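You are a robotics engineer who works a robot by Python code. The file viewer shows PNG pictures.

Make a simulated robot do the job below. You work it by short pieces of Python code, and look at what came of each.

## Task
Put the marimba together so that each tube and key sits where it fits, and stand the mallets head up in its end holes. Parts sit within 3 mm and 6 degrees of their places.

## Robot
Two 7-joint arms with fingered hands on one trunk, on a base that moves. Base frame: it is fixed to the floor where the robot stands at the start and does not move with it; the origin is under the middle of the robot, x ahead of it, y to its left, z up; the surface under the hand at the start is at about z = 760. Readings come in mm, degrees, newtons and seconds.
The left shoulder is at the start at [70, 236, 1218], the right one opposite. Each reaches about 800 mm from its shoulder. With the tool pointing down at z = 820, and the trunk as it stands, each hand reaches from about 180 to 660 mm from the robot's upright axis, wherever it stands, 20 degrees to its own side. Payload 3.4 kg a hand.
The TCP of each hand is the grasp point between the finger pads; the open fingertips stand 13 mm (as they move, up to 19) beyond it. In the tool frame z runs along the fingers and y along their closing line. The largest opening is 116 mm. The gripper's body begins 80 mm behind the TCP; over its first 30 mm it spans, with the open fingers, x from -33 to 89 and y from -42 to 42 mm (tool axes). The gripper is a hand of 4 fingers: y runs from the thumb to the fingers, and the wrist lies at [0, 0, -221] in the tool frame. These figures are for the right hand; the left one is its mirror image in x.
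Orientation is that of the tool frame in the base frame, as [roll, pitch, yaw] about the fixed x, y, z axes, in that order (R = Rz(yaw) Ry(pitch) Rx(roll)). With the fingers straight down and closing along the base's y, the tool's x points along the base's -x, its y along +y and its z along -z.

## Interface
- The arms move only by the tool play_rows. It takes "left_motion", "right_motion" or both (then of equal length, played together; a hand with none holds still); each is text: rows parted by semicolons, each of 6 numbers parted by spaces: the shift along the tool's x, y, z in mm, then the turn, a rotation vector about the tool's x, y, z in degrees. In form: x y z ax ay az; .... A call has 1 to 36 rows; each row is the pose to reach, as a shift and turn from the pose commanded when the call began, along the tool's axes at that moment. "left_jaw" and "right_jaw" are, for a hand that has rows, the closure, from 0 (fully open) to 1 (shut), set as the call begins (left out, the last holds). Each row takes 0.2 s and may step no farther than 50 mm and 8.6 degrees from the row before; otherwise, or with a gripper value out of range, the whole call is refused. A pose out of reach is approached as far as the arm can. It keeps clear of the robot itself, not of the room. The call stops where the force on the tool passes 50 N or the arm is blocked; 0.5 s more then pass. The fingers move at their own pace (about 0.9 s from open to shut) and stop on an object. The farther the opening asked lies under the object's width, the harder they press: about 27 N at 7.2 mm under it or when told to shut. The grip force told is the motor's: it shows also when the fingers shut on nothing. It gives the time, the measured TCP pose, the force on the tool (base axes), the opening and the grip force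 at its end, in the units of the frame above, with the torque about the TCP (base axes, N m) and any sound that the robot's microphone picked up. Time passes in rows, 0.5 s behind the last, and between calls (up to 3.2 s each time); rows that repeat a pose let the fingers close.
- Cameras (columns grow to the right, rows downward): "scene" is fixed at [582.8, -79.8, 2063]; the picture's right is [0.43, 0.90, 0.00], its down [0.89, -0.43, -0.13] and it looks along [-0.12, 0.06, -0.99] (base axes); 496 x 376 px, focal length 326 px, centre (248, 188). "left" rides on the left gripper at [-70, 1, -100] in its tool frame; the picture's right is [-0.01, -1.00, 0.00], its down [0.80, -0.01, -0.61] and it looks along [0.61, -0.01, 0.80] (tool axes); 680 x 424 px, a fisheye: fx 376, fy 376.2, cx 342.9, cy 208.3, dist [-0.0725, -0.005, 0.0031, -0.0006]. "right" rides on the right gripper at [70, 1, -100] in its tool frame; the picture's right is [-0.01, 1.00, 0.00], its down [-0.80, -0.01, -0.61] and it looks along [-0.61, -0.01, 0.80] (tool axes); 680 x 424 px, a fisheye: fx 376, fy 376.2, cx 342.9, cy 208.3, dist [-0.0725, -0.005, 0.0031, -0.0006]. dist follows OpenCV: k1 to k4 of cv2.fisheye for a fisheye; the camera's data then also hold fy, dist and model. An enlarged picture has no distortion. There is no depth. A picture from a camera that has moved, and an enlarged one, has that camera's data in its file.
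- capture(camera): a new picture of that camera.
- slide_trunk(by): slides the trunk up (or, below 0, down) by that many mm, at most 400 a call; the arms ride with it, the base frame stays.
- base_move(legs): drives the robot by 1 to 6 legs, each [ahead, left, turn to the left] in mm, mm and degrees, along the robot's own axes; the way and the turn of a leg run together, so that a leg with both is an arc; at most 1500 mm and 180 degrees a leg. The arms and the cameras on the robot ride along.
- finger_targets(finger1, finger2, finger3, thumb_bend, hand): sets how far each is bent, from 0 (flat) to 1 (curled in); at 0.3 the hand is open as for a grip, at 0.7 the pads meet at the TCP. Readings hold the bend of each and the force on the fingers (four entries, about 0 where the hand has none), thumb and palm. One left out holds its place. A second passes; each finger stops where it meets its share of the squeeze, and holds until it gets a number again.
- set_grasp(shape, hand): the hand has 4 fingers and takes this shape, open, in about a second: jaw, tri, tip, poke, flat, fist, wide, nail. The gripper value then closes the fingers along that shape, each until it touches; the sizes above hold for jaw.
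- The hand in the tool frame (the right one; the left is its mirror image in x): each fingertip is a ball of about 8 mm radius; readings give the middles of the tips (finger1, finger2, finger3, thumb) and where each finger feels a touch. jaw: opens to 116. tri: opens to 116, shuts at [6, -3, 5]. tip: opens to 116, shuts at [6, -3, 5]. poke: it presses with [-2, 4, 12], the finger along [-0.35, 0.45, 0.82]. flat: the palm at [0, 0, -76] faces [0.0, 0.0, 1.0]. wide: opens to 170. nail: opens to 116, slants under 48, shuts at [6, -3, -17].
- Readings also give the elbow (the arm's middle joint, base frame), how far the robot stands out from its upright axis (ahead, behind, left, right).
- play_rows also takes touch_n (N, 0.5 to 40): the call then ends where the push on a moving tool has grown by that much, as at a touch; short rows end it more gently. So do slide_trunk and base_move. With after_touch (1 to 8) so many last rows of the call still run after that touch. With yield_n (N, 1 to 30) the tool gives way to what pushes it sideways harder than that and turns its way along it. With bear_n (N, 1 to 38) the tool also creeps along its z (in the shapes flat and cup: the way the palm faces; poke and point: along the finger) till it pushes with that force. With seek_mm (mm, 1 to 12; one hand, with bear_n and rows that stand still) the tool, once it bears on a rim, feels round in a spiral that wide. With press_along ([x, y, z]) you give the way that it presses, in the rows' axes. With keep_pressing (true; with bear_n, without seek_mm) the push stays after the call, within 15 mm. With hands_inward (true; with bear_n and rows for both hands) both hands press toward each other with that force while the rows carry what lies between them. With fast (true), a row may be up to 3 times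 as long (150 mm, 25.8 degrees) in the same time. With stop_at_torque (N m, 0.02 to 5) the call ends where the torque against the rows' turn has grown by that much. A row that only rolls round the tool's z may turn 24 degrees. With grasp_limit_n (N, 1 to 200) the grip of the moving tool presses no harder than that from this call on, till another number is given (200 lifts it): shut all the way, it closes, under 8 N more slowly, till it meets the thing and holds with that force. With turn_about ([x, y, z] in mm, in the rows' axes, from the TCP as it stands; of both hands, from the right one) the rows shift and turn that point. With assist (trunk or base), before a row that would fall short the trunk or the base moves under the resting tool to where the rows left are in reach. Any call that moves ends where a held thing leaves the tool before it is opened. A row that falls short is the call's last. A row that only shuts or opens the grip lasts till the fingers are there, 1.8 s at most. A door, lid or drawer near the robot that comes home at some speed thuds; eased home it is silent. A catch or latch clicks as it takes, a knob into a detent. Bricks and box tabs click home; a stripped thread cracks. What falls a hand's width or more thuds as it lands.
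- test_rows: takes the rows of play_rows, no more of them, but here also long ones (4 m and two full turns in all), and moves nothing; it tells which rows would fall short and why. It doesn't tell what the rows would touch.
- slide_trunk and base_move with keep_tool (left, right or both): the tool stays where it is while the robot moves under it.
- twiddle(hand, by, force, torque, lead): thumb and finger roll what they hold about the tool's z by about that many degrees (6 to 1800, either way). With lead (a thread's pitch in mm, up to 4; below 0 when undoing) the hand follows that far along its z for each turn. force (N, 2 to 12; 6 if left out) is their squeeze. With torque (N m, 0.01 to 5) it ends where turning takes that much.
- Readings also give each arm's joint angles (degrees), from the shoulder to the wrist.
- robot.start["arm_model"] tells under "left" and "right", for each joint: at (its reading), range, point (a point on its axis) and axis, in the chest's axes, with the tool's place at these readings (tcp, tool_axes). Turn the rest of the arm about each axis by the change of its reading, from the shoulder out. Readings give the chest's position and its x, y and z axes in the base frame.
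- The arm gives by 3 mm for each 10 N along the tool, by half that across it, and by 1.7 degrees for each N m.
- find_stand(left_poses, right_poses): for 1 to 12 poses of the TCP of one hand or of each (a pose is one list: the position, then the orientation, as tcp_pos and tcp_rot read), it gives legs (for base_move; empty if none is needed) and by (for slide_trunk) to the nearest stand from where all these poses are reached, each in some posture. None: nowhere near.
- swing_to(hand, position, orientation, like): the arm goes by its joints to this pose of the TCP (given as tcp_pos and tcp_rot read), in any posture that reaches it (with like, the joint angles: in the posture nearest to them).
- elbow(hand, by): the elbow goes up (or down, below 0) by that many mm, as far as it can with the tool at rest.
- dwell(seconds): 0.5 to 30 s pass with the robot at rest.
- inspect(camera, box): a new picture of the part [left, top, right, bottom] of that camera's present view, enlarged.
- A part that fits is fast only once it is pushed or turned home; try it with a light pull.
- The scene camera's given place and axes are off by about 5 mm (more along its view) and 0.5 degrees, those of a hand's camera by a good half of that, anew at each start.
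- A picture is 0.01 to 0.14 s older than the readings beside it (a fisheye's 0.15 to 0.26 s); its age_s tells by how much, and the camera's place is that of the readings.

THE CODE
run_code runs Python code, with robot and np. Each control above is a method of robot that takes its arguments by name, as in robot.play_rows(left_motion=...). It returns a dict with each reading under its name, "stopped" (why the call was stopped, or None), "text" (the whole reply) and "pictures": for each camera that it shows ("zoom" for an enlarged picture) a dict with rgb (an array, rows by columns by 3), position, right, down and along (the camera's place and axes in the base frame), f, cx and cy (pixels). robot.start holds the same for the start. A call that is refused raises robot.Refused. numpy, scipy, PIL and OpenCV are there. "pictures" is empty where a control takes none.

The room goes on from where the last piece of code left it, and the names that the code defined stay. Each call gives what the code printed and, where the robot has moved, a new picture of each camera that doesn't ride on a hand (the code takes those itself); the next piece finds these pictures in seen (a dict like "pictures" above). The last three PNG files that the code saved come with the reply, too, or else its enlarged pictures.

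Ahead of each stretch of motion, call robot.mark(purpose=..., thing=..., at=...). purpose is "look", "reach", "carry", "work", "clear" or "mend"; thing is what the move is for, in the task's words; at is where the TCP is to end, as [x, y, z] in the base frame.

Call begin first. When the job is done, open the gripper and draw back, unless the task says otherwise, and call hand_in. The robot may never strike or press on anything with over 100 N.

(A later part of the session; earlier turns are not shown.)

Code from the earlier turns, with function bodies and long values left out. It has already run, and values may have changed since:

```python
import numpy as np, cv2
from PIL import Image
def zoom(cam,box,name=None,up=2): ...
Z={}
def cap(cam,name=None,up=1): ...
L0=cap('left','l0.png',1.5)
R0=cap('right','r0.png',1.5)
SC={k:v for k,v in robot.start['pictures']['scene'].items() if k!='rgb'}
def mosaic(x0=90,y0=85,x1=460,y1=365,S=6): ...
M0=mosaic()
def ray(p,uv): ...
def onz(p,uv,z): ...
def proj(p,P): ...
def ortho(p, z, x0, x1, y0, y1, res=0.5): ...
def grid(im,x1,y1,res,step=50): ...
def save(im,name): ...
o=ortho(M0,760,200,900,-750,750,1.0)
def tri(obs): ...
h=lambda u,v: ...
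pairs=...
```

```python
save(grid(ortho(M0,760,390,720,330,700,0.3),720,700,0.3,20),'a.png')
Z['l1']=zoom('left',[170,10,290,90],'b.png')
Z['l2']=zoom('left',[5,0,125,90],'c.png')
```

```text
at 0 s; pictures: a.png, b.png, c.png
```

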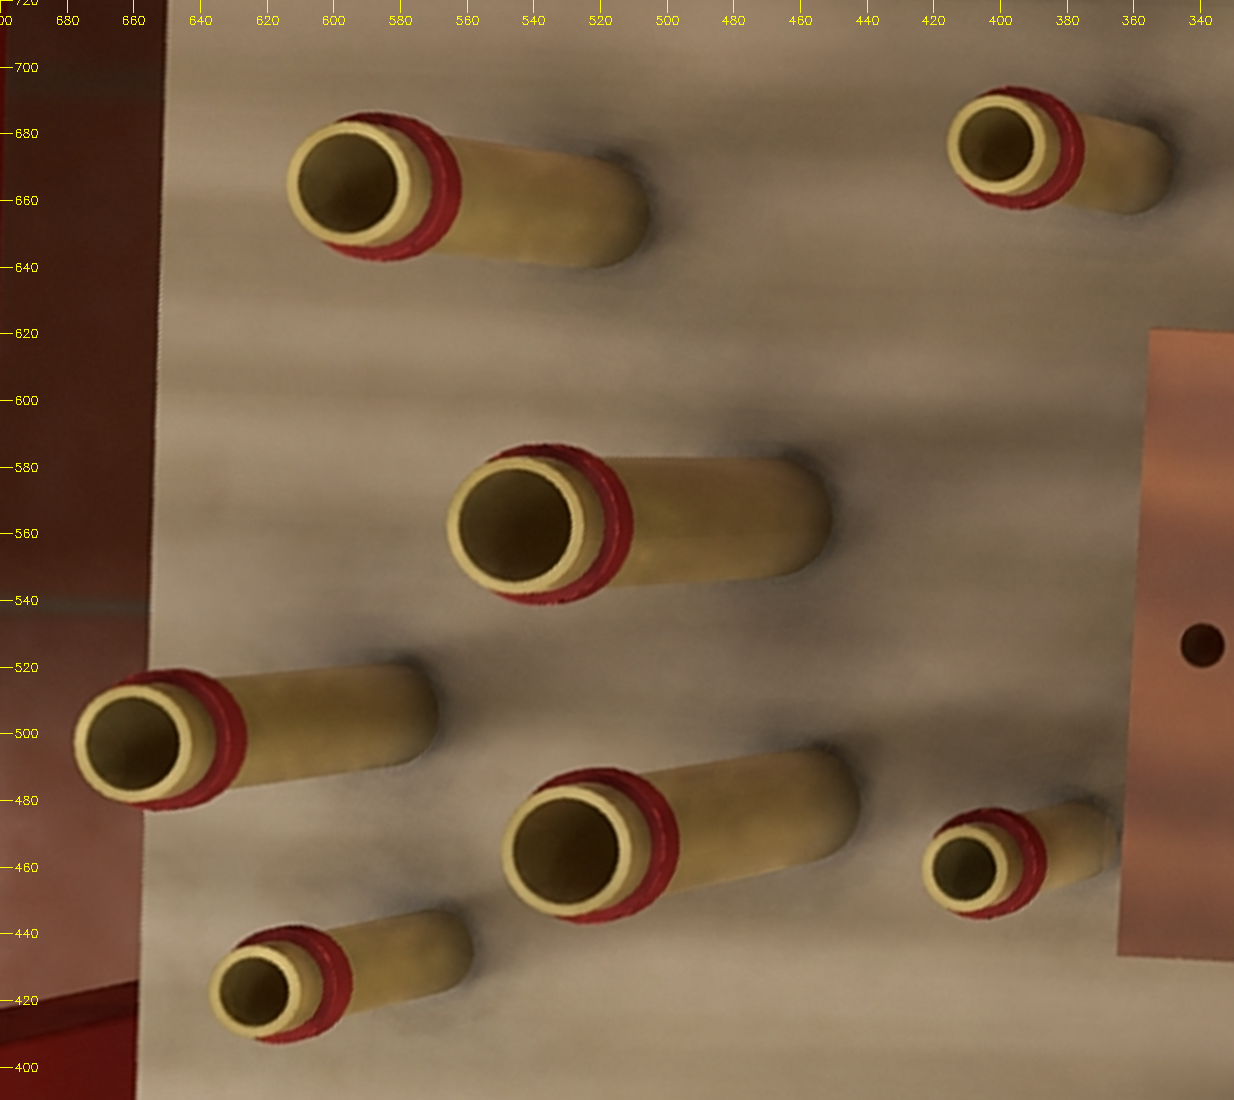

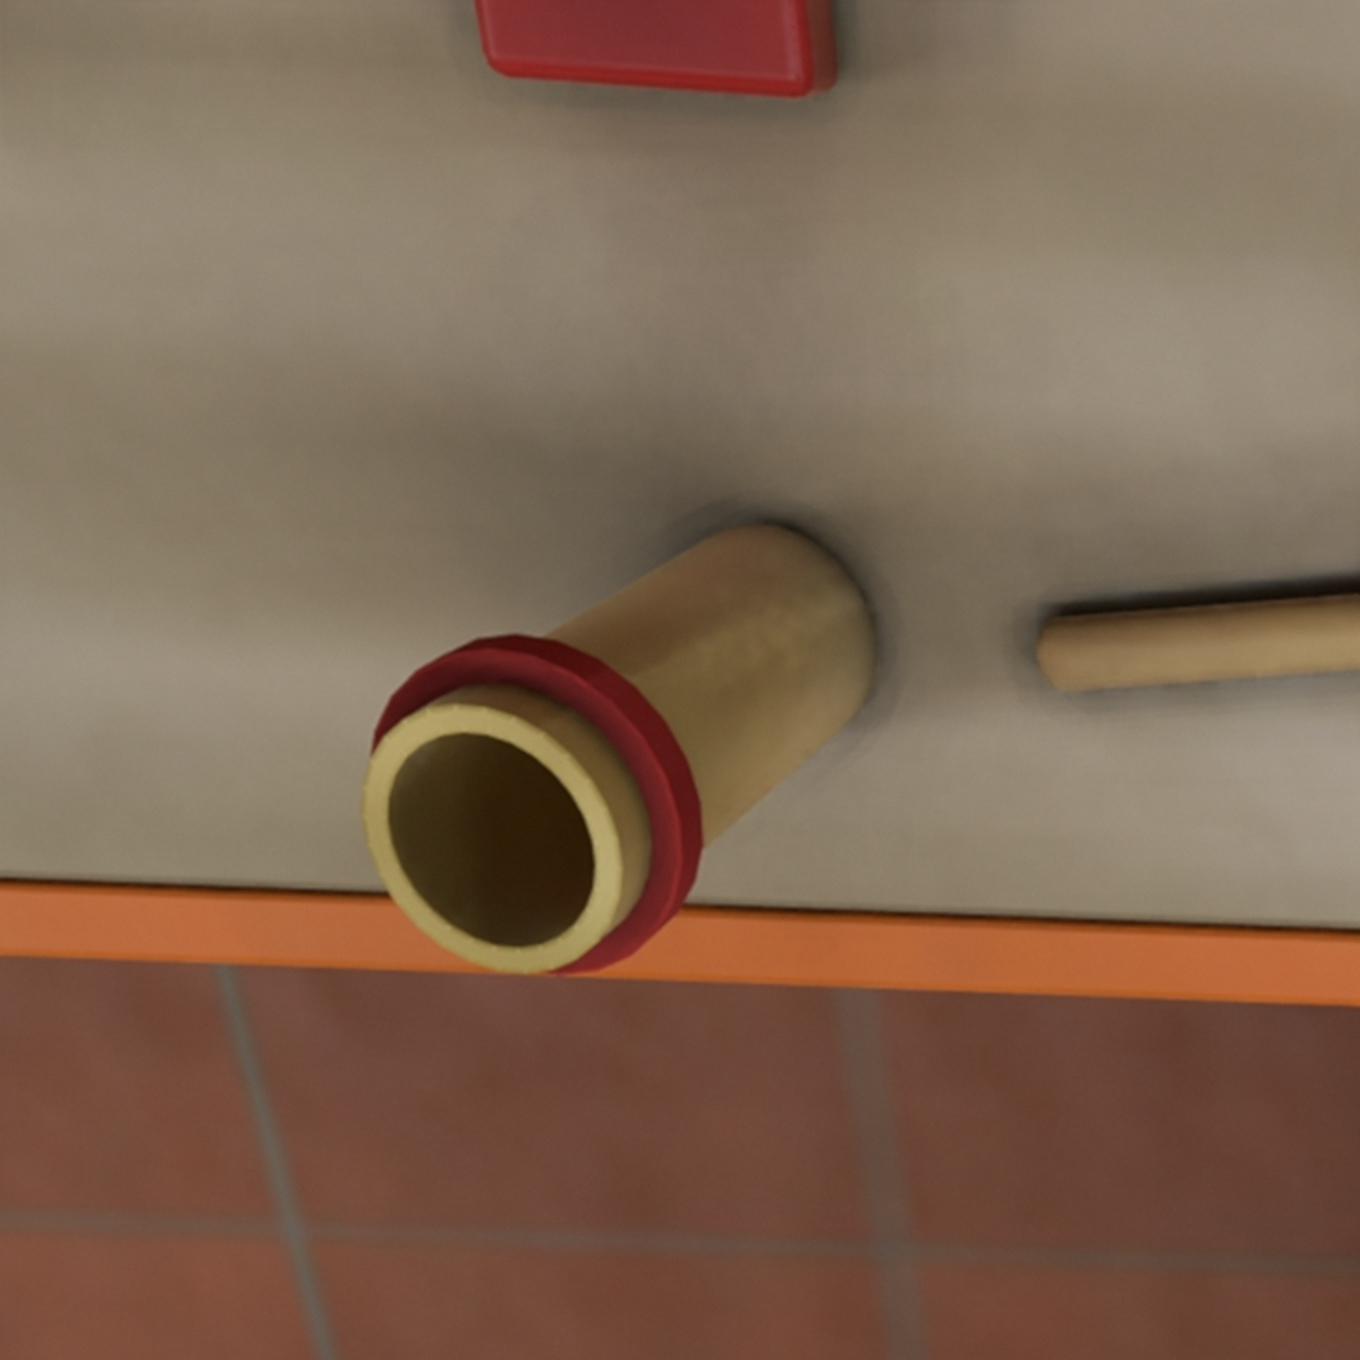

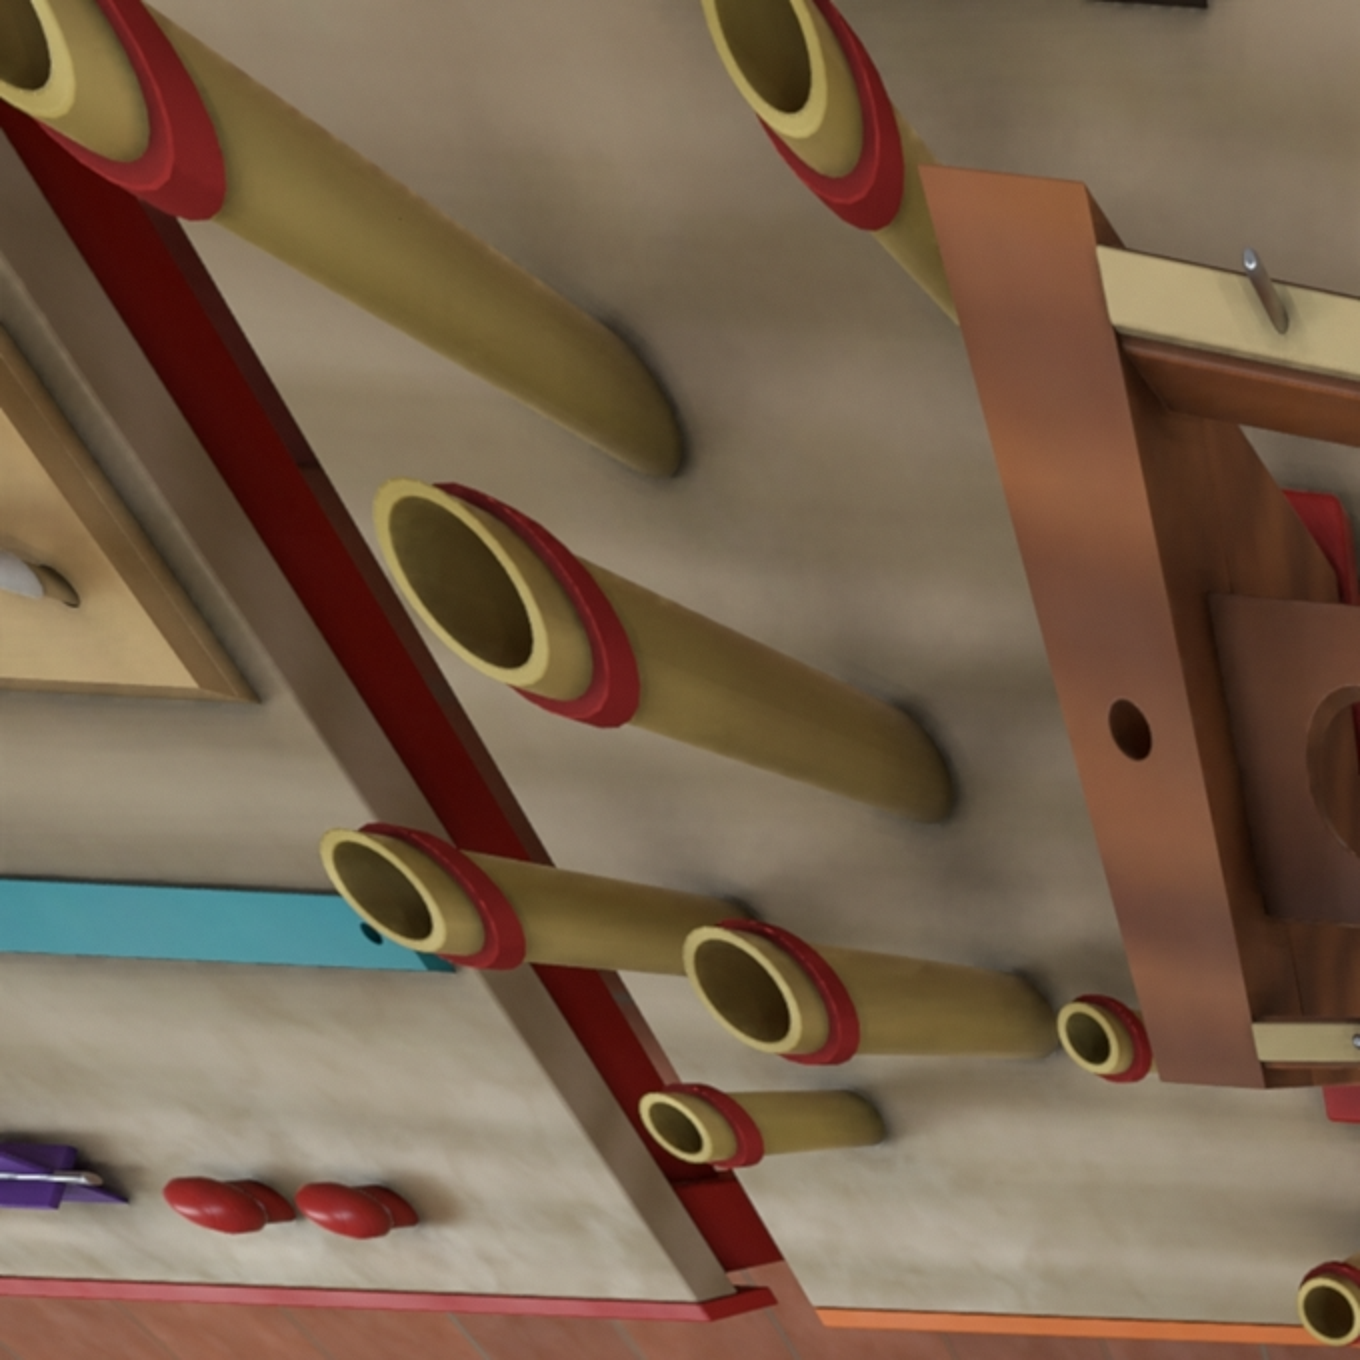

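```python
from scipy.ndimage import map_coordinates, gaussian_filter1d
from scipy.optimize import least_squares
from scipy.spatial.transform import Rotation as Rot
def samp(p,P,chan=None):
    sh=P.shape[:-1]; uv=proj(p,P.reshape(-1,3))-0.5
    im=p['rgb'].astype(np.float32)
    out=np.stack([map_coordinates(im[...,c],[uv[:,1],uv[:,0]],order=1,mode='constant',cval=np.nan) for c in range(3)],-1)
    return out.reshape(sh+(3,))
def fitcirc(p,X,r,pol=1,search=2.5,arc=None,w=(1/3,1/3,1/3),it=3,fixr=False,ax=None):
    X=np.array(X,float); 
    e1,e2=(np.array([1.,0,0]),np.array([0,1.,0])) if ax is None else ax
    a=np.radians(np.arange(0,360,4) if arc is None else np.linspace(arc[0],arc[1],60))
    U=np.outer(np.cos(a),e1)+np.outer(np.sin(a),e2)
    for i in range(it):
        s=search if i==0 else max(search/2**i,0.6)
        rr=np.arange(max(r-s-0.5,0.1),r+s+0.5,0.05)
        c=samp(p,X+U[:,None,:]*rr[None,:,None])
        if pol==0:
            g=np.linalg.norm(gaussian_filter1d(c,4,axis=1,order=1),axis=2)
        else:
            g=pol*gaussian_filter1d(c@np.array(w),4,axis=1,order=1)
        g=np.nan_to_num(g,nan=-1e9); j=g.argmax(1); gm=g.max(1); ok=gm>0.25*np.percentile(gm,70)
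        ok&=gm>0
        q=np.c_[np.cos(a),np.sin(a)][ok]*rr[j][ok,None]
        if fixr:
            f=least_squares(lambda v:np.linalg.norm(q-v[:2],axis=1)-r,[0,0],loss='cauchy',f_scale=0.15)
        else:
            f=least_squares(lambda v:np.linalg.norm(q-v[:2],axis=1)-v[2],[0,0,r],loss='cauchy',f_scale=0.15); r=f.x[2]
        X=X+f.x[0]*e1+f.x[1]*e2
    return X,r,float(np.mean(np.abs(f.fun)<0.25))*ok.mean()
def patch(p,X,half=25,n=200,circ=None):
    t=np.linspace(half,-half,n); P=np.zeros((n,n,3))+X; P[...,0]+=t[:,None];P[...,1]+=t[None,:]
    im=np.nan_to_num(samp(p,P)).astype(np.uint8).copy()
    if circ is not None:
        for r in np.atleast_1d(circ):
            for a in np.radians(np.arange(0,360,15)):
                im[int(round((n-1)/2+r*np.cos(a)*(n-1)/2/half))%n,int(round((n-1)/2+r*np.sin(a)*(n-1)/2/half))%n]=(0,255,0)
    return im
def tile(ims,nc=6):
    ims=list(ims)
    while len(ims)%nc: ims.append(np.zeros_like(ims[0]))
    return np.vstack([np.hstack(ims[i:i+nc]) for i in range(0,len(ims),nc)])
# rough tube tops as seen on z=760 plane
tops={'A':(665,595.5,15),'B':(677,401,11),'C':(562.5,545,17),'D':(497,660,14),'E':(464.5,530,16),'F':(459.5,410.5,9.5),'G':(422.5,623.5,10.3),'H':(345,322,13),'I':(810,-502,12)}
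ims=[];TT={}
for k,(x,y,r) in tops.items():
    X,r,q=fitcirc(M0,[x,y,760],r,1,3); TT[k]=(X,r); print(k,X.round(2),round(r,2),round(q,2)); ims.append(patch(M0,X,25,200,r))
HH={}
for i in range(9):
    X,r,q=fitcirc(M0,[510.5+2.5*i,-176.5+50*i,917],12.5+0.75*i,0,2); HH[i+1]=(X,r); print(i+1,X.round(2),round(2*r,2),round(q,2)); ims.append(patch(M0,X,25,200,r))
save(tile(ims),'a.png')
```

```text
A [665.59 595.88 760.  ] 15.04 0.98
B [677.36 401.44 760.  ] 11.34 1.0
C [562.98 545.75 760.  ] 17.04 1.0
D [497.46 660.46 760.  ] 14.13 0.96
E [465.24 530.47 760.  ] 16.05 1.0
F [459.92 410.92 760.  ] 9.59 0.96
G [423.09 624.   760.  ] 10.47 0.97
H [343.38 325.42 760.  ] 13.18 0.77
I [ 811.49 -502.91  760.  ] 12.22 1.0
1 [ 511.12 -175.96  917.  ] 23.9 0.61
2 [ 513.77 -126.38  917.  ] 25.76 0.88
3 [516.46 -76.88 917.  ] 27.36 0.97
4 [519.04 -27.33 917.  ] 28.69 0.87
5 [521.57  22.23 917.  ] 29.93 0.61
6 [524.18  72.76 917.  ] 32.81 0.71
7 [526.75 122.5  917.  ] 34.24 0.64
8 [529.33 172.37 917.  ] 35.83 0.79
9 [531.63 222.16 917.  ] 37.39 0.76
at 0 s; pictures: a.png
```

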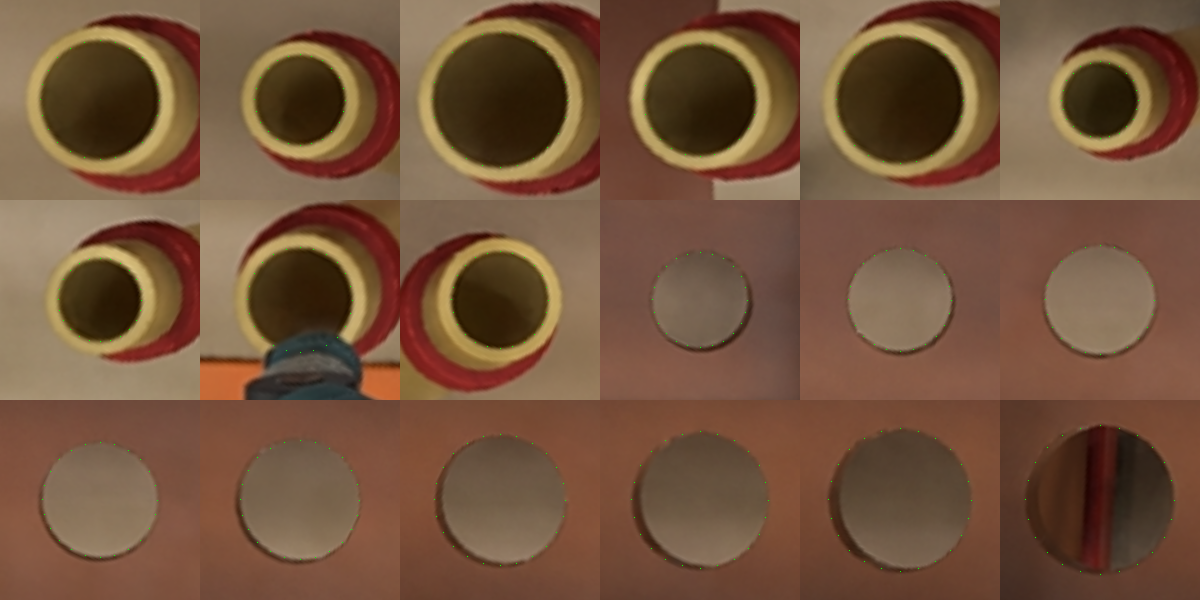

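```python
kh={'a':((752,428),(748,311)),'b':((801,37),(680,46)),'c':((715,-64),(705,-157)),'d':((739,-358),(736,-463)),'e':((674,-377),(664,-509)),'f':((587,-362),(597,-472)),'g':((521,-341),(528,-429)),'h':((456,-329),(447,-456)),'i':((367,-358),(369,-457))}
KH={};ims=[]
for k,hs in kh.items():
    out=[]
    for (x,y) in hs:
        X=onz(M0,proj(M0,[x,y,760]),770)[0]
        X,r,q=fitcirc(M0,X,3,1,2); out.append(X); ims.append(patch(M0,X,10,100,r))
    KH[k]=out; d=out[0]-out[1]
    print(k,np.round(out[0],1),np.round(out[1],1),'dia',round(2*r,2),'span',round(np.linalg.norm(d),2),'ang',round(np.degrees(np.arctan2(d[1],d[0])),1),q)
save(tile(ims),'a.png')
Z['body']=zoom('scene',[110,0,300,190],'b.png')
am=robot.start['arm_model']
for s in ['left','right']:
    P=np.array(am[s]['point']);print(np.linalg.norm(P[1]-P[3]),np.linalg.norm(P[3]-P[5]),np.linalg.norm(P[5]-am[s]['tcp']))
print(robot.find_stand(right_poses=[[793,-465,860,180,0,180]])['text'])
print(robot.find_stand(left_poses=[[655,520,890,180,0,180],[511,-176,935,180,0,180],[511,-176,1050,180,0,180],[505,583,880,180,0,180],[670,363,860,180,0,180],[532,222,1130,180,0,180]])['text'])
```

```text
a [751.7 424.4 770. ] [748.3 309.  770. ] dia 6.03 span 115.4 ang 88.3 1.0
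b [800.7  37.  770. ] [680.5  46.  770. ] dia 6.27 span 120.54 ang -4.3 0.9555555555555556
c [715.7 -63.5 770. ] [ 704.9 -156.1  770. ] dia 6.07 span 93.25 ang 83.4 0.9555555555555556
d [ 738.9 -354.9  770. ] [ 736.  -458.9  770. ] dia 6.03 span 104.0 ang 88.4 1.0
e [ 674.7 -374.4  770. ] [ 664.5 -505.4  770. ] dia 6.13 span 131.34 ang 85.6 0.9888888888888889
f [ 587.9 -359.3  770. ] [ 597.4 -468.3  770. ] dia 6.07 span 109.45 ang 95.0 0.9777777777777777
g [ 522.2 -338.2  770. ] [ 529.1 -425.5  770. ] dia 6.22 span 87.51 ang 94.5 0.9888888888888889
h [ 457.5 -326.4  770. ] [ 449.1 -452.1  770. ] dia 6.22 span 125.99 ang 86.2 1.0
i [ 370. -355.  770.] [ 372.1 -453.5  770. ] dia 6.23 span 98.55 ang 91.2 0.9666666666666667
274.9458855847819 304.88604428540185 221.40146792647965
275.05903002810135 304.83182248577657 221.40164859368144
legs: [[300.0, -150.0, 0.0]]
by: 0.0
legs: [[300.0, 0.0, 0.0]]
by: -100.0
at 0 s; pictures: scene, a.png, b.png
```

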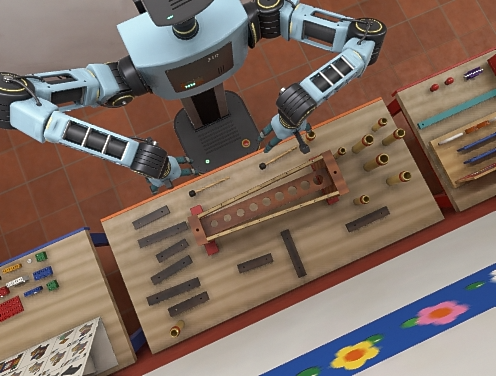

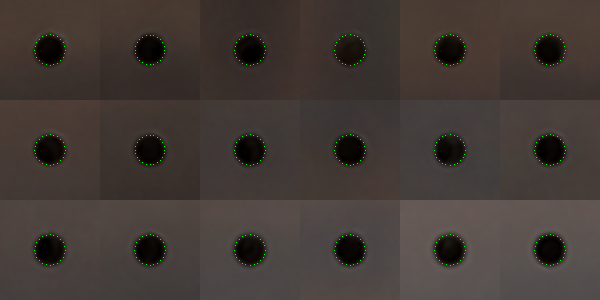

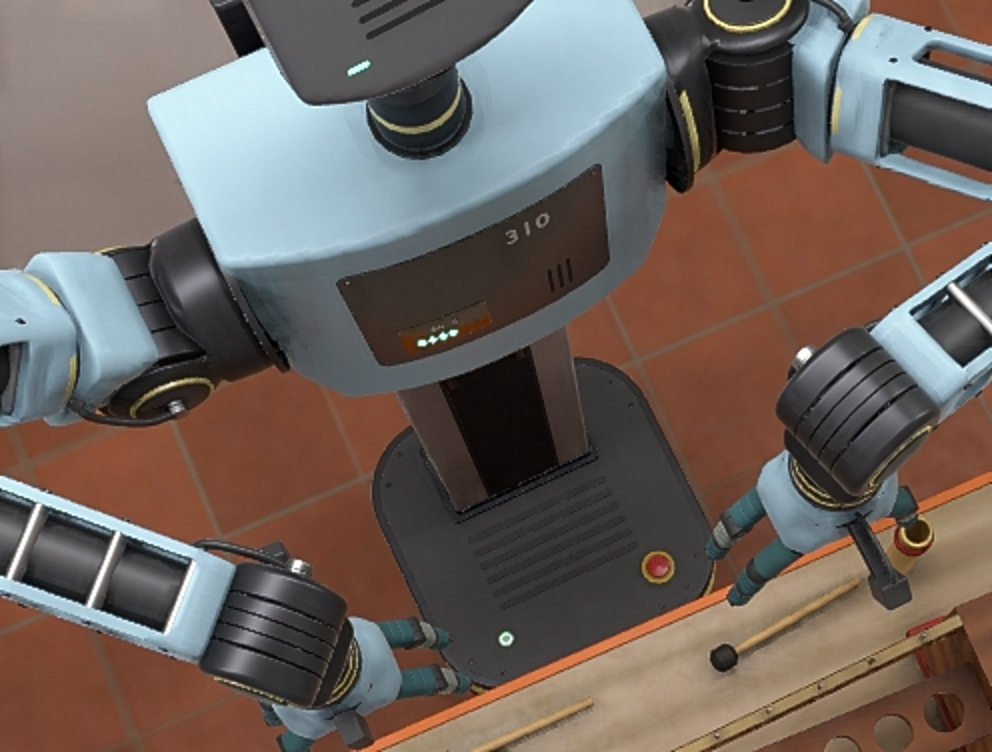

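```python
for k,(a,b) in {'colL':((521,208),(598,455)),'colR':((628,211),(457,520)),'estop':((516,118),(658,567)),'btn':((642,123),(506,638))}.items():
    X,e=tri([(L0,(a[0]/1.5,a[1]/1.5)),(Z['body'],h(*b))]);print(k,X.round(1),np.round(e,1))
# chest bottom front edge as seen by scene, for several heights
for z in (950,1000,1050,1100): print(z,onz(Z['body'],[h(500,350),h(365,396),h(640,262)],z).round(0).tolist())
for z in (1270,1300): print(z,onz(Z['body'],[h(460,210),h(228,262),h(665,75)],z).round(0).tolist())
Z['lb']=zoom('left',[300,250,640,424],'a.png')
Z['rb']=zoom('right',[0,0,140,200],'b.png')
Z['sb']=zoom('scene',[60,190,200,376],'c.png')
```

```text
colL [-43.3 112.6 280. ] [1.1 1.1]
colR [ -52.1 -108.5  260.7] [1.1 1.1]
estop [132.1 124.  236.9] [0.8 0.8]
btn [ 136.2 -118.8  251.5] [1.6 1.6]
950 [[64.0, 3.0, 950.0], [50.0, -125.0, 950.0], [43.0, 154.0, 950.0]]
1000 [[87.0, -1.0, 1000.0], [74.0, -123.0, 1000.0], [67.0, 143.0, 1000.0]]
1050 [[110.0, -4.0, 1050.0], [98.0, -121.0, 1050.0], [91.0, 133.0, 1050.0]]
1100 [[134.0, -8.0, 1100.0], [122.0, -119.0, 1100.0], [115.0, 122.0, 1100.0]]
1270 [[114.0, -4.0, 1270.0], [81.0, -155.0, 1270.0], [86.0, 158.0, 1270.0]]
1300 [[132.0, -7.0, 1300.0], [100.0, -152.0, 1300.0], [105.0, 149.0, 1300.0]]
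at 0 s; pictures: a.png, b.png, c.png
```

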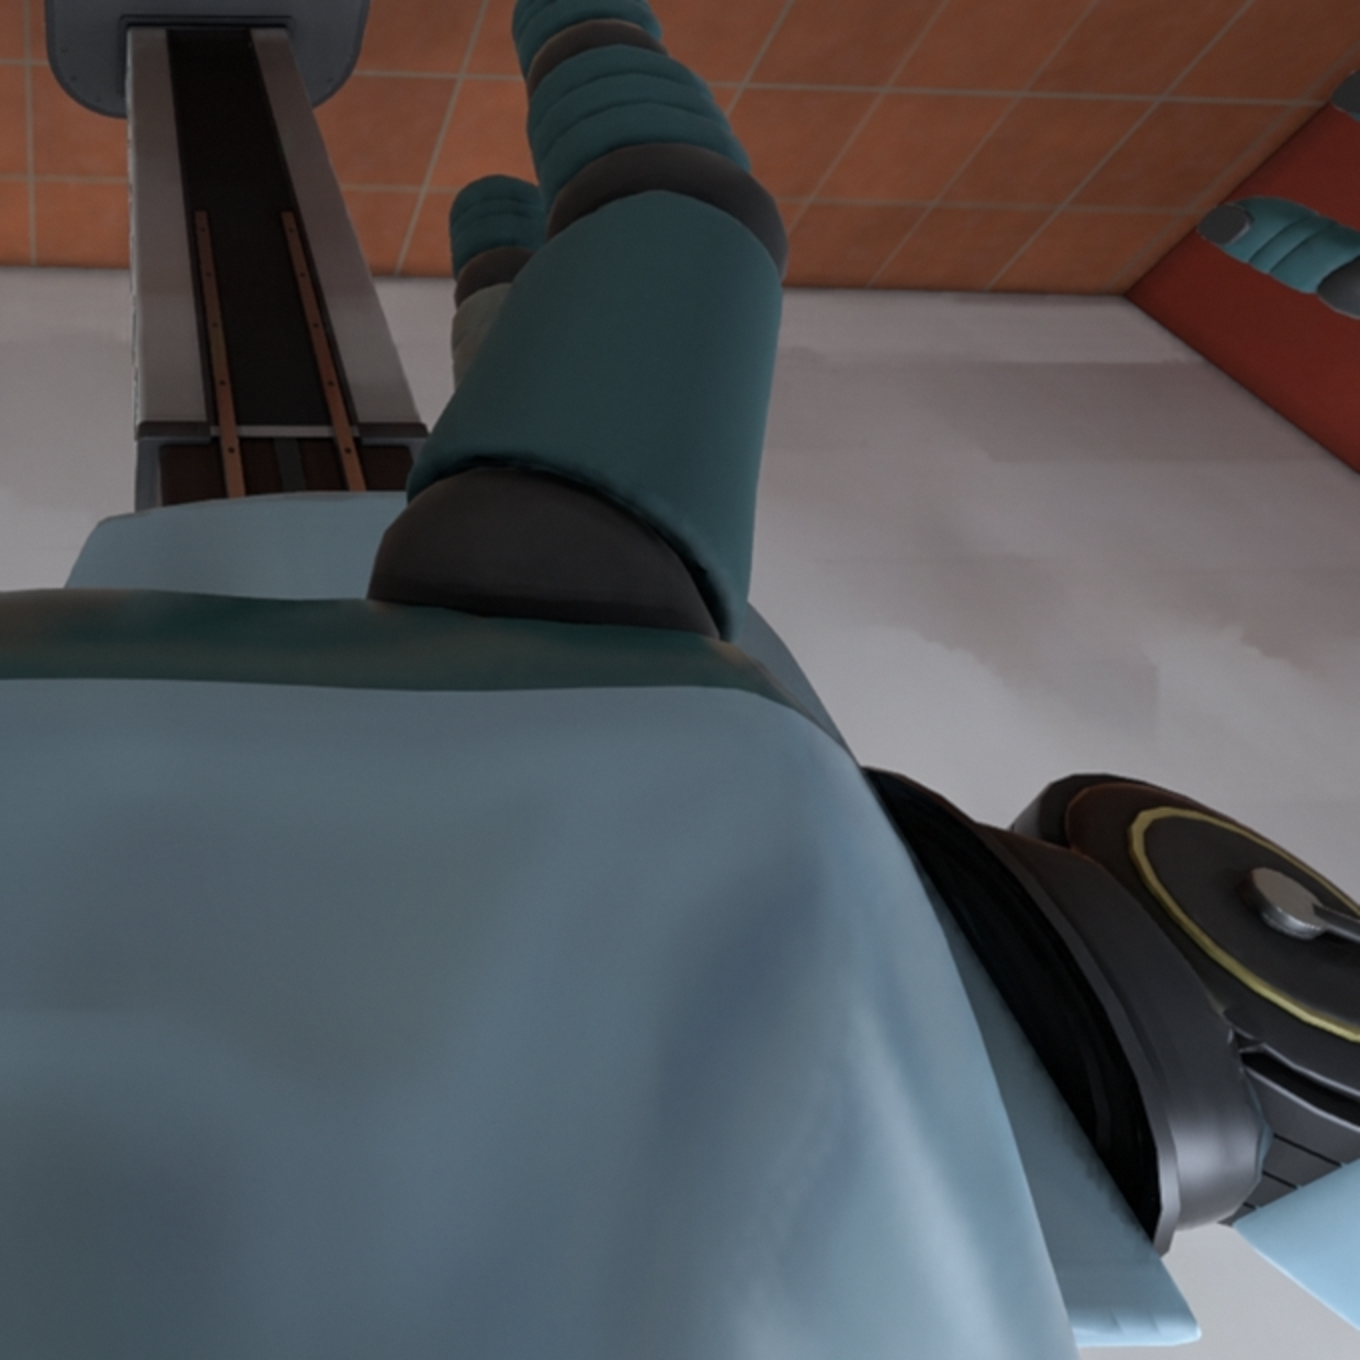

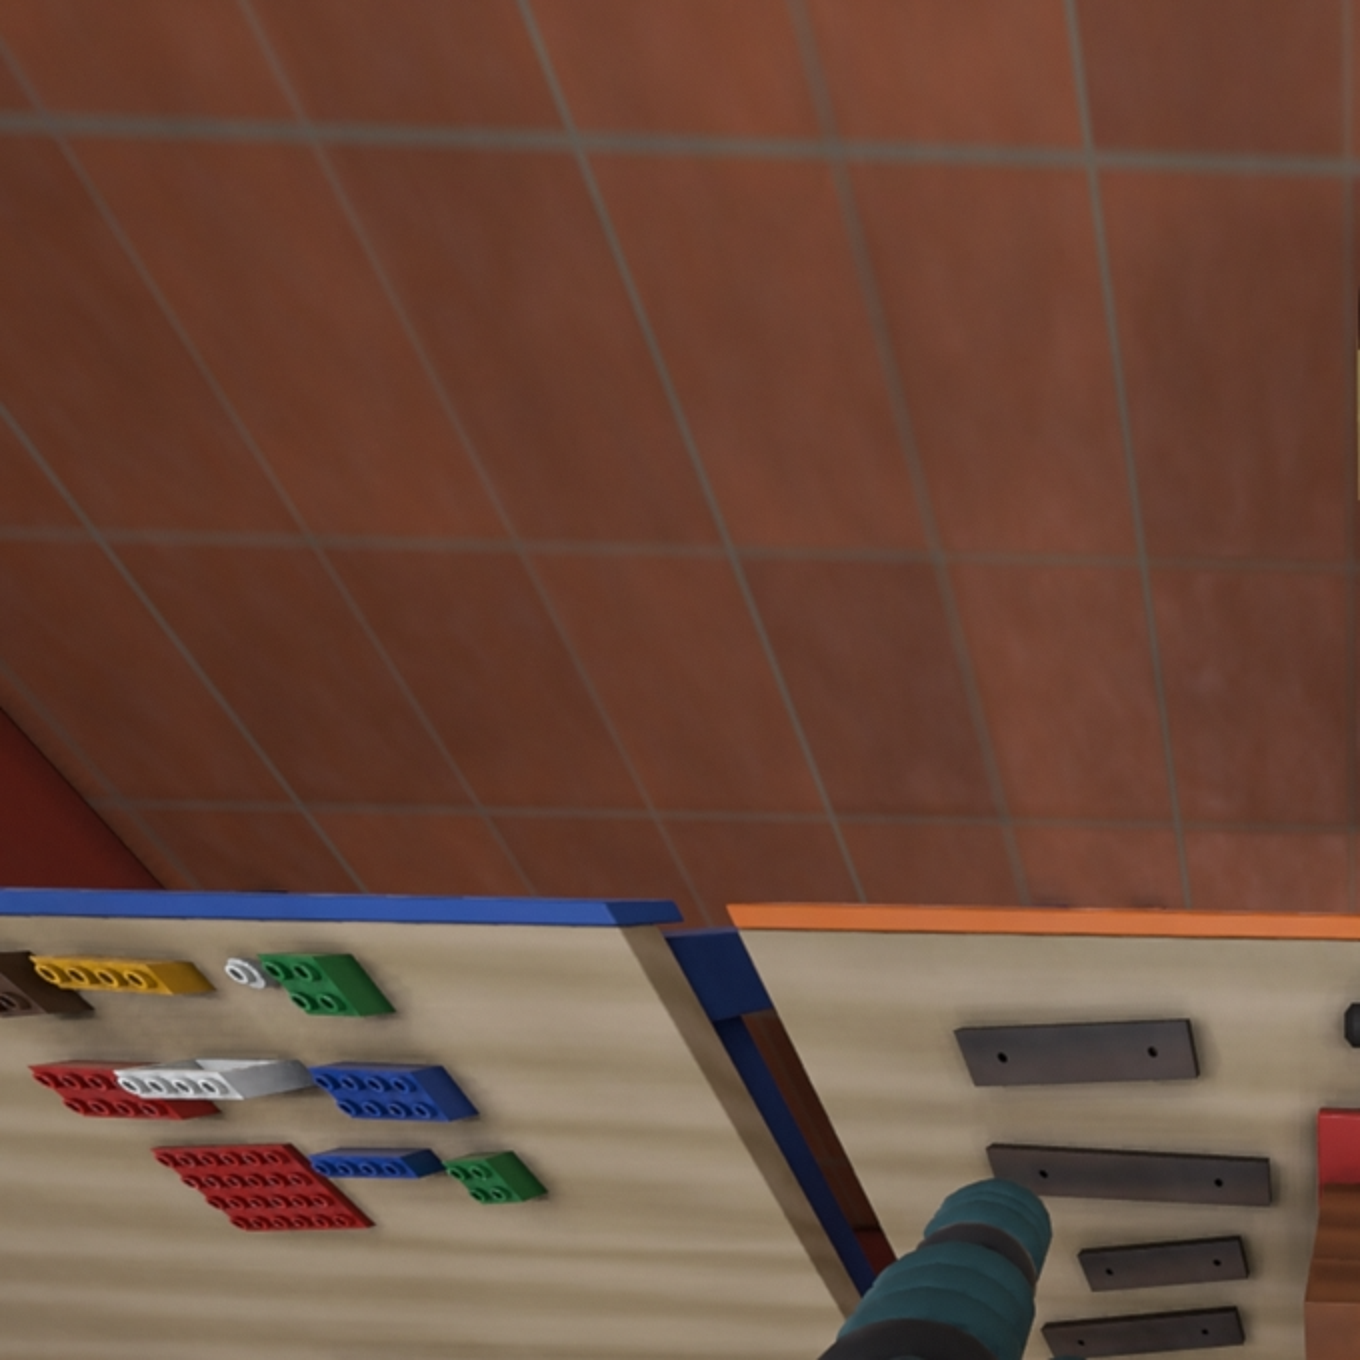

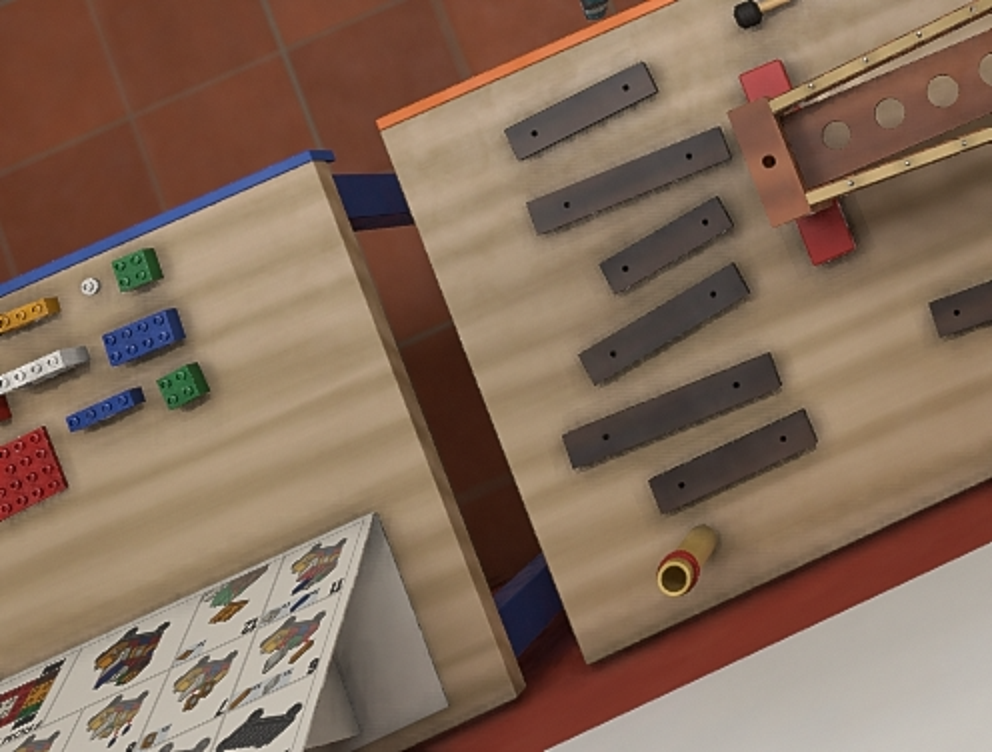

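```python
from scipy.sparse import lil_matrix
PAR={};PRI={}
def par(n,v,s=None):
    PAR[n]=np.atleast_1d(np.array(v,float)).copy()
    if s is not None: PRI[n]=(PAR[n].copy(),np.broadcast_to(np.array(s,float),PAR[n].shape).copy())
par('cam_scene',[0]*6,[5,5,9,.5,.5,.5]);par('cam_left',[0]*6,[2.5]*3+[.3]*3);par('cam_right',[0]*6,[2.5]*3+[.3]*3)
par('fr',[521.5,23,-3.0],[20,20,5])             # frame centre and yaw
par('fz',[917,946,964,948],[10,10,10,10])        # board, end block, pin tip, felt
par('fs',[109.5,5.5,258],[3,1,5])               # span at 5, step, mallet-hole offset
par('zt',[760],[5]); par('kt',[10],[2])
par('tl',[124,8.5],[10,3]); par('tr',[11.9,.75],[1,.2])  # length of no.5, step; inner radius of no.5, step
par('hr',[15.7,.75],[1,.1])
RANK=dict(zip('FGBIHDAEC',range(1,10))); KR=dict(zip('gcidfabhe',range(1,10)))
def FP(u,v,z,P=None):
    P=P or PAR; x,y,a=P['fr']; a=np.radians(a)
    return np.array([x+v*np.cos(a)-u*np.sin(a),y+v*np.sin(a)+u*np.cos(a),z])
def span(i,P=None): P=P or PAR; return P['fs'][0]+P['fs'][1]*(i-5)
def tlen(i,P=None): P=P or PAR; return P['tl'][0]+P['tl'][1]*(i-5)
def PT(n,P=None):
    P=P or PAR; k=n[0]
    if k=='hole': return FP(50*(n[1]-5),0,P['fz'][0],P)
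    if k=='mh': return FP(n[1]*P['fs'][2],0,P['fz'][1],P)
    if k=='pin': return FP(50*(n[1]-5),n[2]*span(n[1],P)/2,P['fz'][2],P)
    if k=='pinb': return FP(50*(n[1]-5),n[2]*span(n[1],P)/2,P['fz'][3],P)
    if k=='top': return np.r_[P['T'+n[1]],P['zt'][0]+tlen(RANK[n[1]],P)]
    if k=='bot': return np.r_[P['T'+n[1]],P['zt'][0]]
    if k=='kh':
        x,y,a=P['K'+n[1]];a=np.radians(a);s=n[2]*span(KR[n[1]],P)/2
        return np.array([x+s*np.cos(a),y+s*np.sin(a),P['zt'][0]+P['kt'][0]])
    if k=='pt': return P['P'+n[1]]
def RAD(n,P=None):
    P=P or PAR
    if n[0]=='hole': return P['hr'][0]+P['hr'][1]*(n[1]-5)
    if n[0]=='top': return P['tr'][0]+P['tr'][1]*(RANK[n[1]]-5)
def tag(p,cam):
    p['cam']=cam
    p['grp']=None if cam=='scene' else 'g_%s_%.1f_%.1f_%.1f'%((cam,)+tuple(p['position']))
    if p['grp'] and p['grp'] not in PAR: par(p['grp'],[0]*6,[.3]*3+[.1]*3)
    return p
def corr(p,P=None,grp=True):
    P=P or PAR; c=P['cam_'+p['cam']].copy()
    if grp and p['grp']: c=c+P[p['grp']]
    B=np.array([p['right'],p['down'],p['along']]).T; U,_,Vt=np.linalg.svd(B);B=U@Vt
    B2=B@Rot.from_rotvec(np.radians(c[3:])).as_matrix()
    q=dict(p); q.update(position=p['position']+B@c[:3],right=B2[:,0],down=B2[:,1],along=B2[:,2]); return q
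OBS=[]
def addobs(p,n,uv,sig=0.2,rr=None):
    global OBS
    OBS=[o for o in OBS if not(o['p'] is p and o['n']==n)]
    OBS.append(dict(p=p,n=n,uv=np.array(uv,float).ravel(),sig=sig,rr=rr))
def resid(P,obs):
    out=[];cache={}
    for o in obs:
        i=id(o['p'])
        if i not in cache: cache[i]=corr(o['p'],P)
        q=cache[i];X=PT(o['n'],P);D=X-q['position']
        if 'dc' not in o:
            B=np.array([q['right'],q['down'],q['along']]); d=B@ray(q,o['uv'])[0]; o['dc']=d/np.linalg.norm(d)
            e=np.cross([0,1,0],d);e/=np.linalg.norm(e);o['e']=np.array([e,np.cross(o['dc'],e)])
        c=np.array([q['right']@D,q['down']@D,q['along']@D])
        r=o['e']@c/o['sig']
        out.append([r[0],r[1],0 if o['rr'] is None else (o['rr']*abs(D[2])-RAD(o['n'],P))/0.15])
    return np.array(out)
def BA(show=True,free=None,obs=None):
    obs=obs or OBS
    names=[n for n in PAR if (free is None or n in free)];idx=np.cumsum([0]+[len(PAR[n]) for n in names])
    def un(v):
        P=dict(PAR);P.update({n:v[idx[i]:idx[i+1]] for i,n in enumerate(names)});return P
    v=np.concatenate([PAR[n] for n in names])
    p0=np.concatenate([PRI[n][0] if n in PRI else PAR[n] for n in names]);ps=np.concatenate([PRI[n][1] if n in PRI else np.full(len(PAR[n]),100.) for n in names])
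    for it in range(4):
        r=resid(un(v),obs);J=np.zeros((r.size,len(v)))
        for i,n in enumerate(names):
            if n.startswith('g_'): sel=[j for j,o in enumerate(obs) if o['p']['grp']==n]
            elif n.startswith('cam_'): sel=[j for j,o in enumerate(obs) if o['p']['cam']==n[4:]]
            elif n[0] in 'TKP': sel=[j for j,o in enumerate(obs) if o['n'][1]==n[1:]]
            else: sel=list(range(len(obs)))
            if not sel: continue
            rows=(np.array(sel)[:,None]*3+np.arange(3)).ravel()
            for k in range(idx[i],idx[i+1]):
                w=v.copy();w[k]+=1e-3
                J[rows,k]=((resid(un(w),[obs[j] for j in sel])-r[sel])/1e-3).ravel()
        wt=np.repeat(1/(1+(r**2).sum(1)/(9 if it>0 else 400)),3)
        Hm=J.T@(J*wt[:,None])+np.diag(1/ps**2);g=J.T@(wt*r.ravel())+(v-p0)/ps**2
        dv=np.linalg.solve(Hm,g);v=v-dv
        if it>0 and np.abs(dv).max()<0.01: break
    PAR.update({n:x.copy() for n,x in un(v).items()});C=np.sqrt(np.diag(np.linalg.inv(Hm)))
    global SD; SD={n:C[idx[i]:idx[i+1]] for i,n in enumerate(names)}
    r=resid(PAR,obs)
    if show:
        for n in names:
            if not n.startswith('g_') and (show==2 or n[0] not in 'TKP'): print(n,PAR[n].round(2),'+-',SD[n].round(2))
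        print('rms',np.sqrt((r[:,:2]**2).mean()).round(2),'n',len(obs),'bad',[(o['p']['cam'],o['n'],np.round(x,1).tolist()) for o,x in zip(obs,r) if np.linalg.norm(x)>4][:12])
tag(M0,'scene');tag(L0,'left');tag(R0,'right')
for k in Z: tag(Z[k],{'r':'right','l':'left'}.get(k[0],'scene'))
for k,(X,r) in TT.items():
    uv=proj(M0,X); par('T'+k,onz(M0,uv,760+tlen(RANK[k]))[0][:2]); addobs(M0,('top',k),uv,0.15,r/(2063-760))
for i,(X,r) in HH.items(): addobs(M0,('hole',i),proj(M0,X),0.4)
for k,(a,b) in KH.items():
    d=a-b;par('K'+k,[*((a+b)/2)[:2],np.degrees(np.arctan2(d[1],d[0]))]);addobs(M0,('kh',k,1),proj(M0,a),.15);addobs(M0,('kh',k,-1),proj(M0,b),.15)
def circobs(p,n,r,pol,search,sig=.15,X=None,userr=False,qmin=.5,**kw):
    q=corr(p);X0=PT(n) if X is None else X
    X,r,ql=fitcirc(q,X0,r,pol,search,**kw)
    if ql>qmin: addobs(p,n,proj(q,X),sig,r/abs(q['position'][2]-X[2]) if userr else None)
    DBG.append(patch(q,X,max(r*1.5,8),150,r)); return X-X0,r,ql
DBG=[]
def guess(p,n,uv): return onz(corr(p),uv,PT(n)[2])[0]
for s in (-1,1): print(circobs(M0,('mh',s),5.6,1,3))
print(circobs(Z['r1'],('mh',-1),5.6,1,1.5,X=guess(Z['r1'],('mh',-1),h(261,788))))
print(circobs(Z['r2'],('mh',1),5.6,1,1.5,X=guess(Z['r2'],('mh',1),h(956,934))))
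print(circobs(Z['l2'],('mh',1),5.6,1,1.5,X=guess(Z['l2'],('mh',1),h(1130,730))))
for p,i,uv in ((Z['r1'],1,(731,663)),(Z['r1'],2,(1124,674)),(Z['r2'],9,(636,857))):
    print(circobs(p,('hole',i),RAD(('hole',i)),0,1,X=guess(p,('hole',i),h(*uv)),userr=True))
for p,k,uv in ((Z['l1'],'H',(492,839)),(Z['l2'],'C',(460,583)),(Z['l2'],'D',(382,890)),(Z['l2'],'E',(742,990)),(Z['l2'],'G',(675,1126)),(Z['l2'],'F',(1088,1038)),(Z['r2'],'F',(1141,517)),(Z['r2'],'B',(1280,1128))):
    print(k,circobs(p,('top',k),RAD(('top',k)),1,2,X=guess(p,('top',k),h(*uv)),userr=True))
for k,s,uv in (('i',-1,(397,428)),('i',1,(857,411)),('h',-1,(523,784)),('h',1,(1060,812)),('g',-1,(725,1084)),('g',1,(1055,1056)),('f',-1,(638,1301)),('f',1,(1018,1268))):
    print(k,circobs(Z['r3'],('kh',k,s),3,1,1.5,X=guess(Z['r3'],('kh',k,s),h(*uv))))
for p,i,s,uv in ((Z['r1'],1,-1,(806,586)),(Z['r1'],2,-1,(1282,578)),(Z['r1'],1,1,(726,1175)),(Z['r1'],2,1,(1127,1200)),(Z['r2'],9,-1,(1045,743)),(Z['r2'],8,-1,(809,748)),(Z['r2'],7,-1,(572,753)),(Z['r2'],9,1,(613,1158)),(Z['l2'],9,1,(1250,260))):
    addobs(p,('pin',i,s),h(*uv),.5)
save(tile(DBG,8),'a.png')
BA(2)
```

```text
(array([-0.19516792,  0.4745358 ,  0.        ]), np.float64(5.680816251841779), np.float64(1.0))
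(array([-0.07189417, -0.96552044,  0.        ]), np.float64(5.690490944155502), np.float64(1.0))
(array([0.10847278, 0.04325178, 0.        ]), np.float64(5.671282986455753), np.float64(1.0))
(array([0.20848456, 0.28911747, 0.        ]), np.float64(5.5765428879907954), np.float64(0.8444444444444444))
(array([-0.11584221, -0.06668397,  0.        ]), np.float64(5.567626932290201), np.float64(1.0))
(array([ 0.1958251 , -0.02301095,  0.        ]), np.float64(12.691886711676513), np.float64(0.8666666666666666))
(array([0.31350389, 0.01040574, 0.        ]), np.float64(13.441414651658043), np.float64(0.9666666666666667))
(array([0.91665701, 0.16971788, 0.        ]), np.float64(18.566645103046923), np.float64(0.7555555555555555))
H (array([-0.35583703,  0.09299311,  0.        ]), np.float64(11.921343573687844), np.float64(1.0))
C (array([-0.53557833, -0.34751301,  0.        ]), np.float64(14.900014918006216), np.float64(1.0))
D (array([-0.52211366, -0.04659212,  0.        ]), np.float64(12.551931675464168), np.float64(0.9777777777777777))
E (array([-0.69733242,  0.12658975,  0.        ]), np.float64(14.106337384524169), np.float64(0.9555555555555556))
G (array([-0.99072559,  0.26423398,  0.        ]), np.float64(9.480162383131018), np.float64(0.8555555555555555))
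F (array([-0.23279991,  0.03242471,  0.        ]), np.float64(8.73749890566172), np.float64(0.9777777777777777))
F (array([0.84193471, 0.86885304, 0.        ]), np.float64(8.861700218249583), np.float64(0.9666666666666667))
B (array([1.37879547, 1.49120555, 0.        ]), np.float64(14.69550893969466), np.float64(0.6777777777777778))
i (array([ 0.18788146, -0.05036098,  0.        ]), np.float64(3.101572631532482), np.float64(1.0))
i (array([0.01108511, 0.15587907, 0.        ]), np.float64(3.148475006428811), np.float64(1.0))
h (array([ 0.24326071, -0.00762203,  0.        ]), np.float64(3.0641908228586088), np.float64(1.0))
h (array([ 0.07379141, -0.03426321,  0.        ]), np.float64(3.0528236338412222), np.float64(0.9888888888888889))
g (array([0.21052912, 0.05311452, 0.        ]), np.float64(2.979978639388943), np.float64(1.0))
g (array([ 0.16301096, -0.06711659,  0.        ]), np.float64(3.0011115561944934), np.float64(1.0))
f (array([0.33451418, 0.02850749, 0.        ]), np.float64(2.9256166925985188), np.float64(1.0))
f (array([ 0.31046013, -0.04737339,  0.        ]), np.float64(2.959047751295638), np.float64(0.9777777777777777))
cam_scene [ 3.66 -1.4  -3.24 -0.04 -0.17 -0.08] +- [2.07 2.18 1.72 0.09 0.07 0.19]
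cam_left [ 0.21  2.26 -1.6   0.05 -0.04  0.03] +- [1.7  1.77 1.71 0.15 0.15 0.17]
cam_right [-0.75 -1.11  2.64 -0.2  -0.03  0.13] +- [1.73 1.75 1.71 0.12 0.14 0.17]
fr [521.22  23.41  -2.92] +- [1.8  1.75 0.19]
fz [917.42 945.53 963.69 948.  ] +- [ 1.65  1.65  1.65 10.  ]
fs [110.02   5.51 258.04] +- [0.13 0.02 0.16]
zt [759.47] +- [2.37]
kt [9.78] +- [1.84]
tl [127.31   8.98] +- [1.96 0.09]
tr [11.88  0.75] +- [0.04 0.01]
hr [15.48  0.73] +- [0.09 0.02]
TA [655.63 522.33] +- [2.61 1.99]
TB [669.01 362.59] +- [2.28 1.96]
TC [564.67 469.04] +- [2.47 1.87]
TD [505.28 584.57] +- [2.76 1.86]
TE [478.18 459.74] +- [2.45 1.79]
TF [467.61 377.66] +- [2.3  1.76]
TG [434.12 571.09] +- [2.74 1.82]
TH [365.74 286.83] +- [2.13 1.72]
TI [ 792.38 -465.34] +- [2.32 2.21]
Ka [749.71 368.1   88.4 ] +- [2.35 2.13 0.22]
Kb [740.93  42.23  -4.17] +- [1.93 2.06 0.21]
Kc [ 710.85 -109.59   83.5 ] +- [1.91 2.01 0.23]
Kd [ 738.71 -407.81   88.49] +- [2.24 2.1  0.22]
Ke [ 670.64 -441.1    85.67] +- [2.29 2.   0.21]
Kf [ 593.28 -415.05   95.05] +- [2.24 1.89 0.21]
Kg [ 526.02 -383.04   94.56] +- [2.17 1.82 0.22]
Kh [ 453.41 -390.59   86.23] +- [2.18 1.78 0.2 ]
Ki [ 370.8  -405.89   91.28] +- [2.21 1.78 0.21]
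rms 67.23 n 69 bad [('right', ('top', 'B'), [-789.7, 13.6, 27.6])]
at 0 s; pictures: a.png
```

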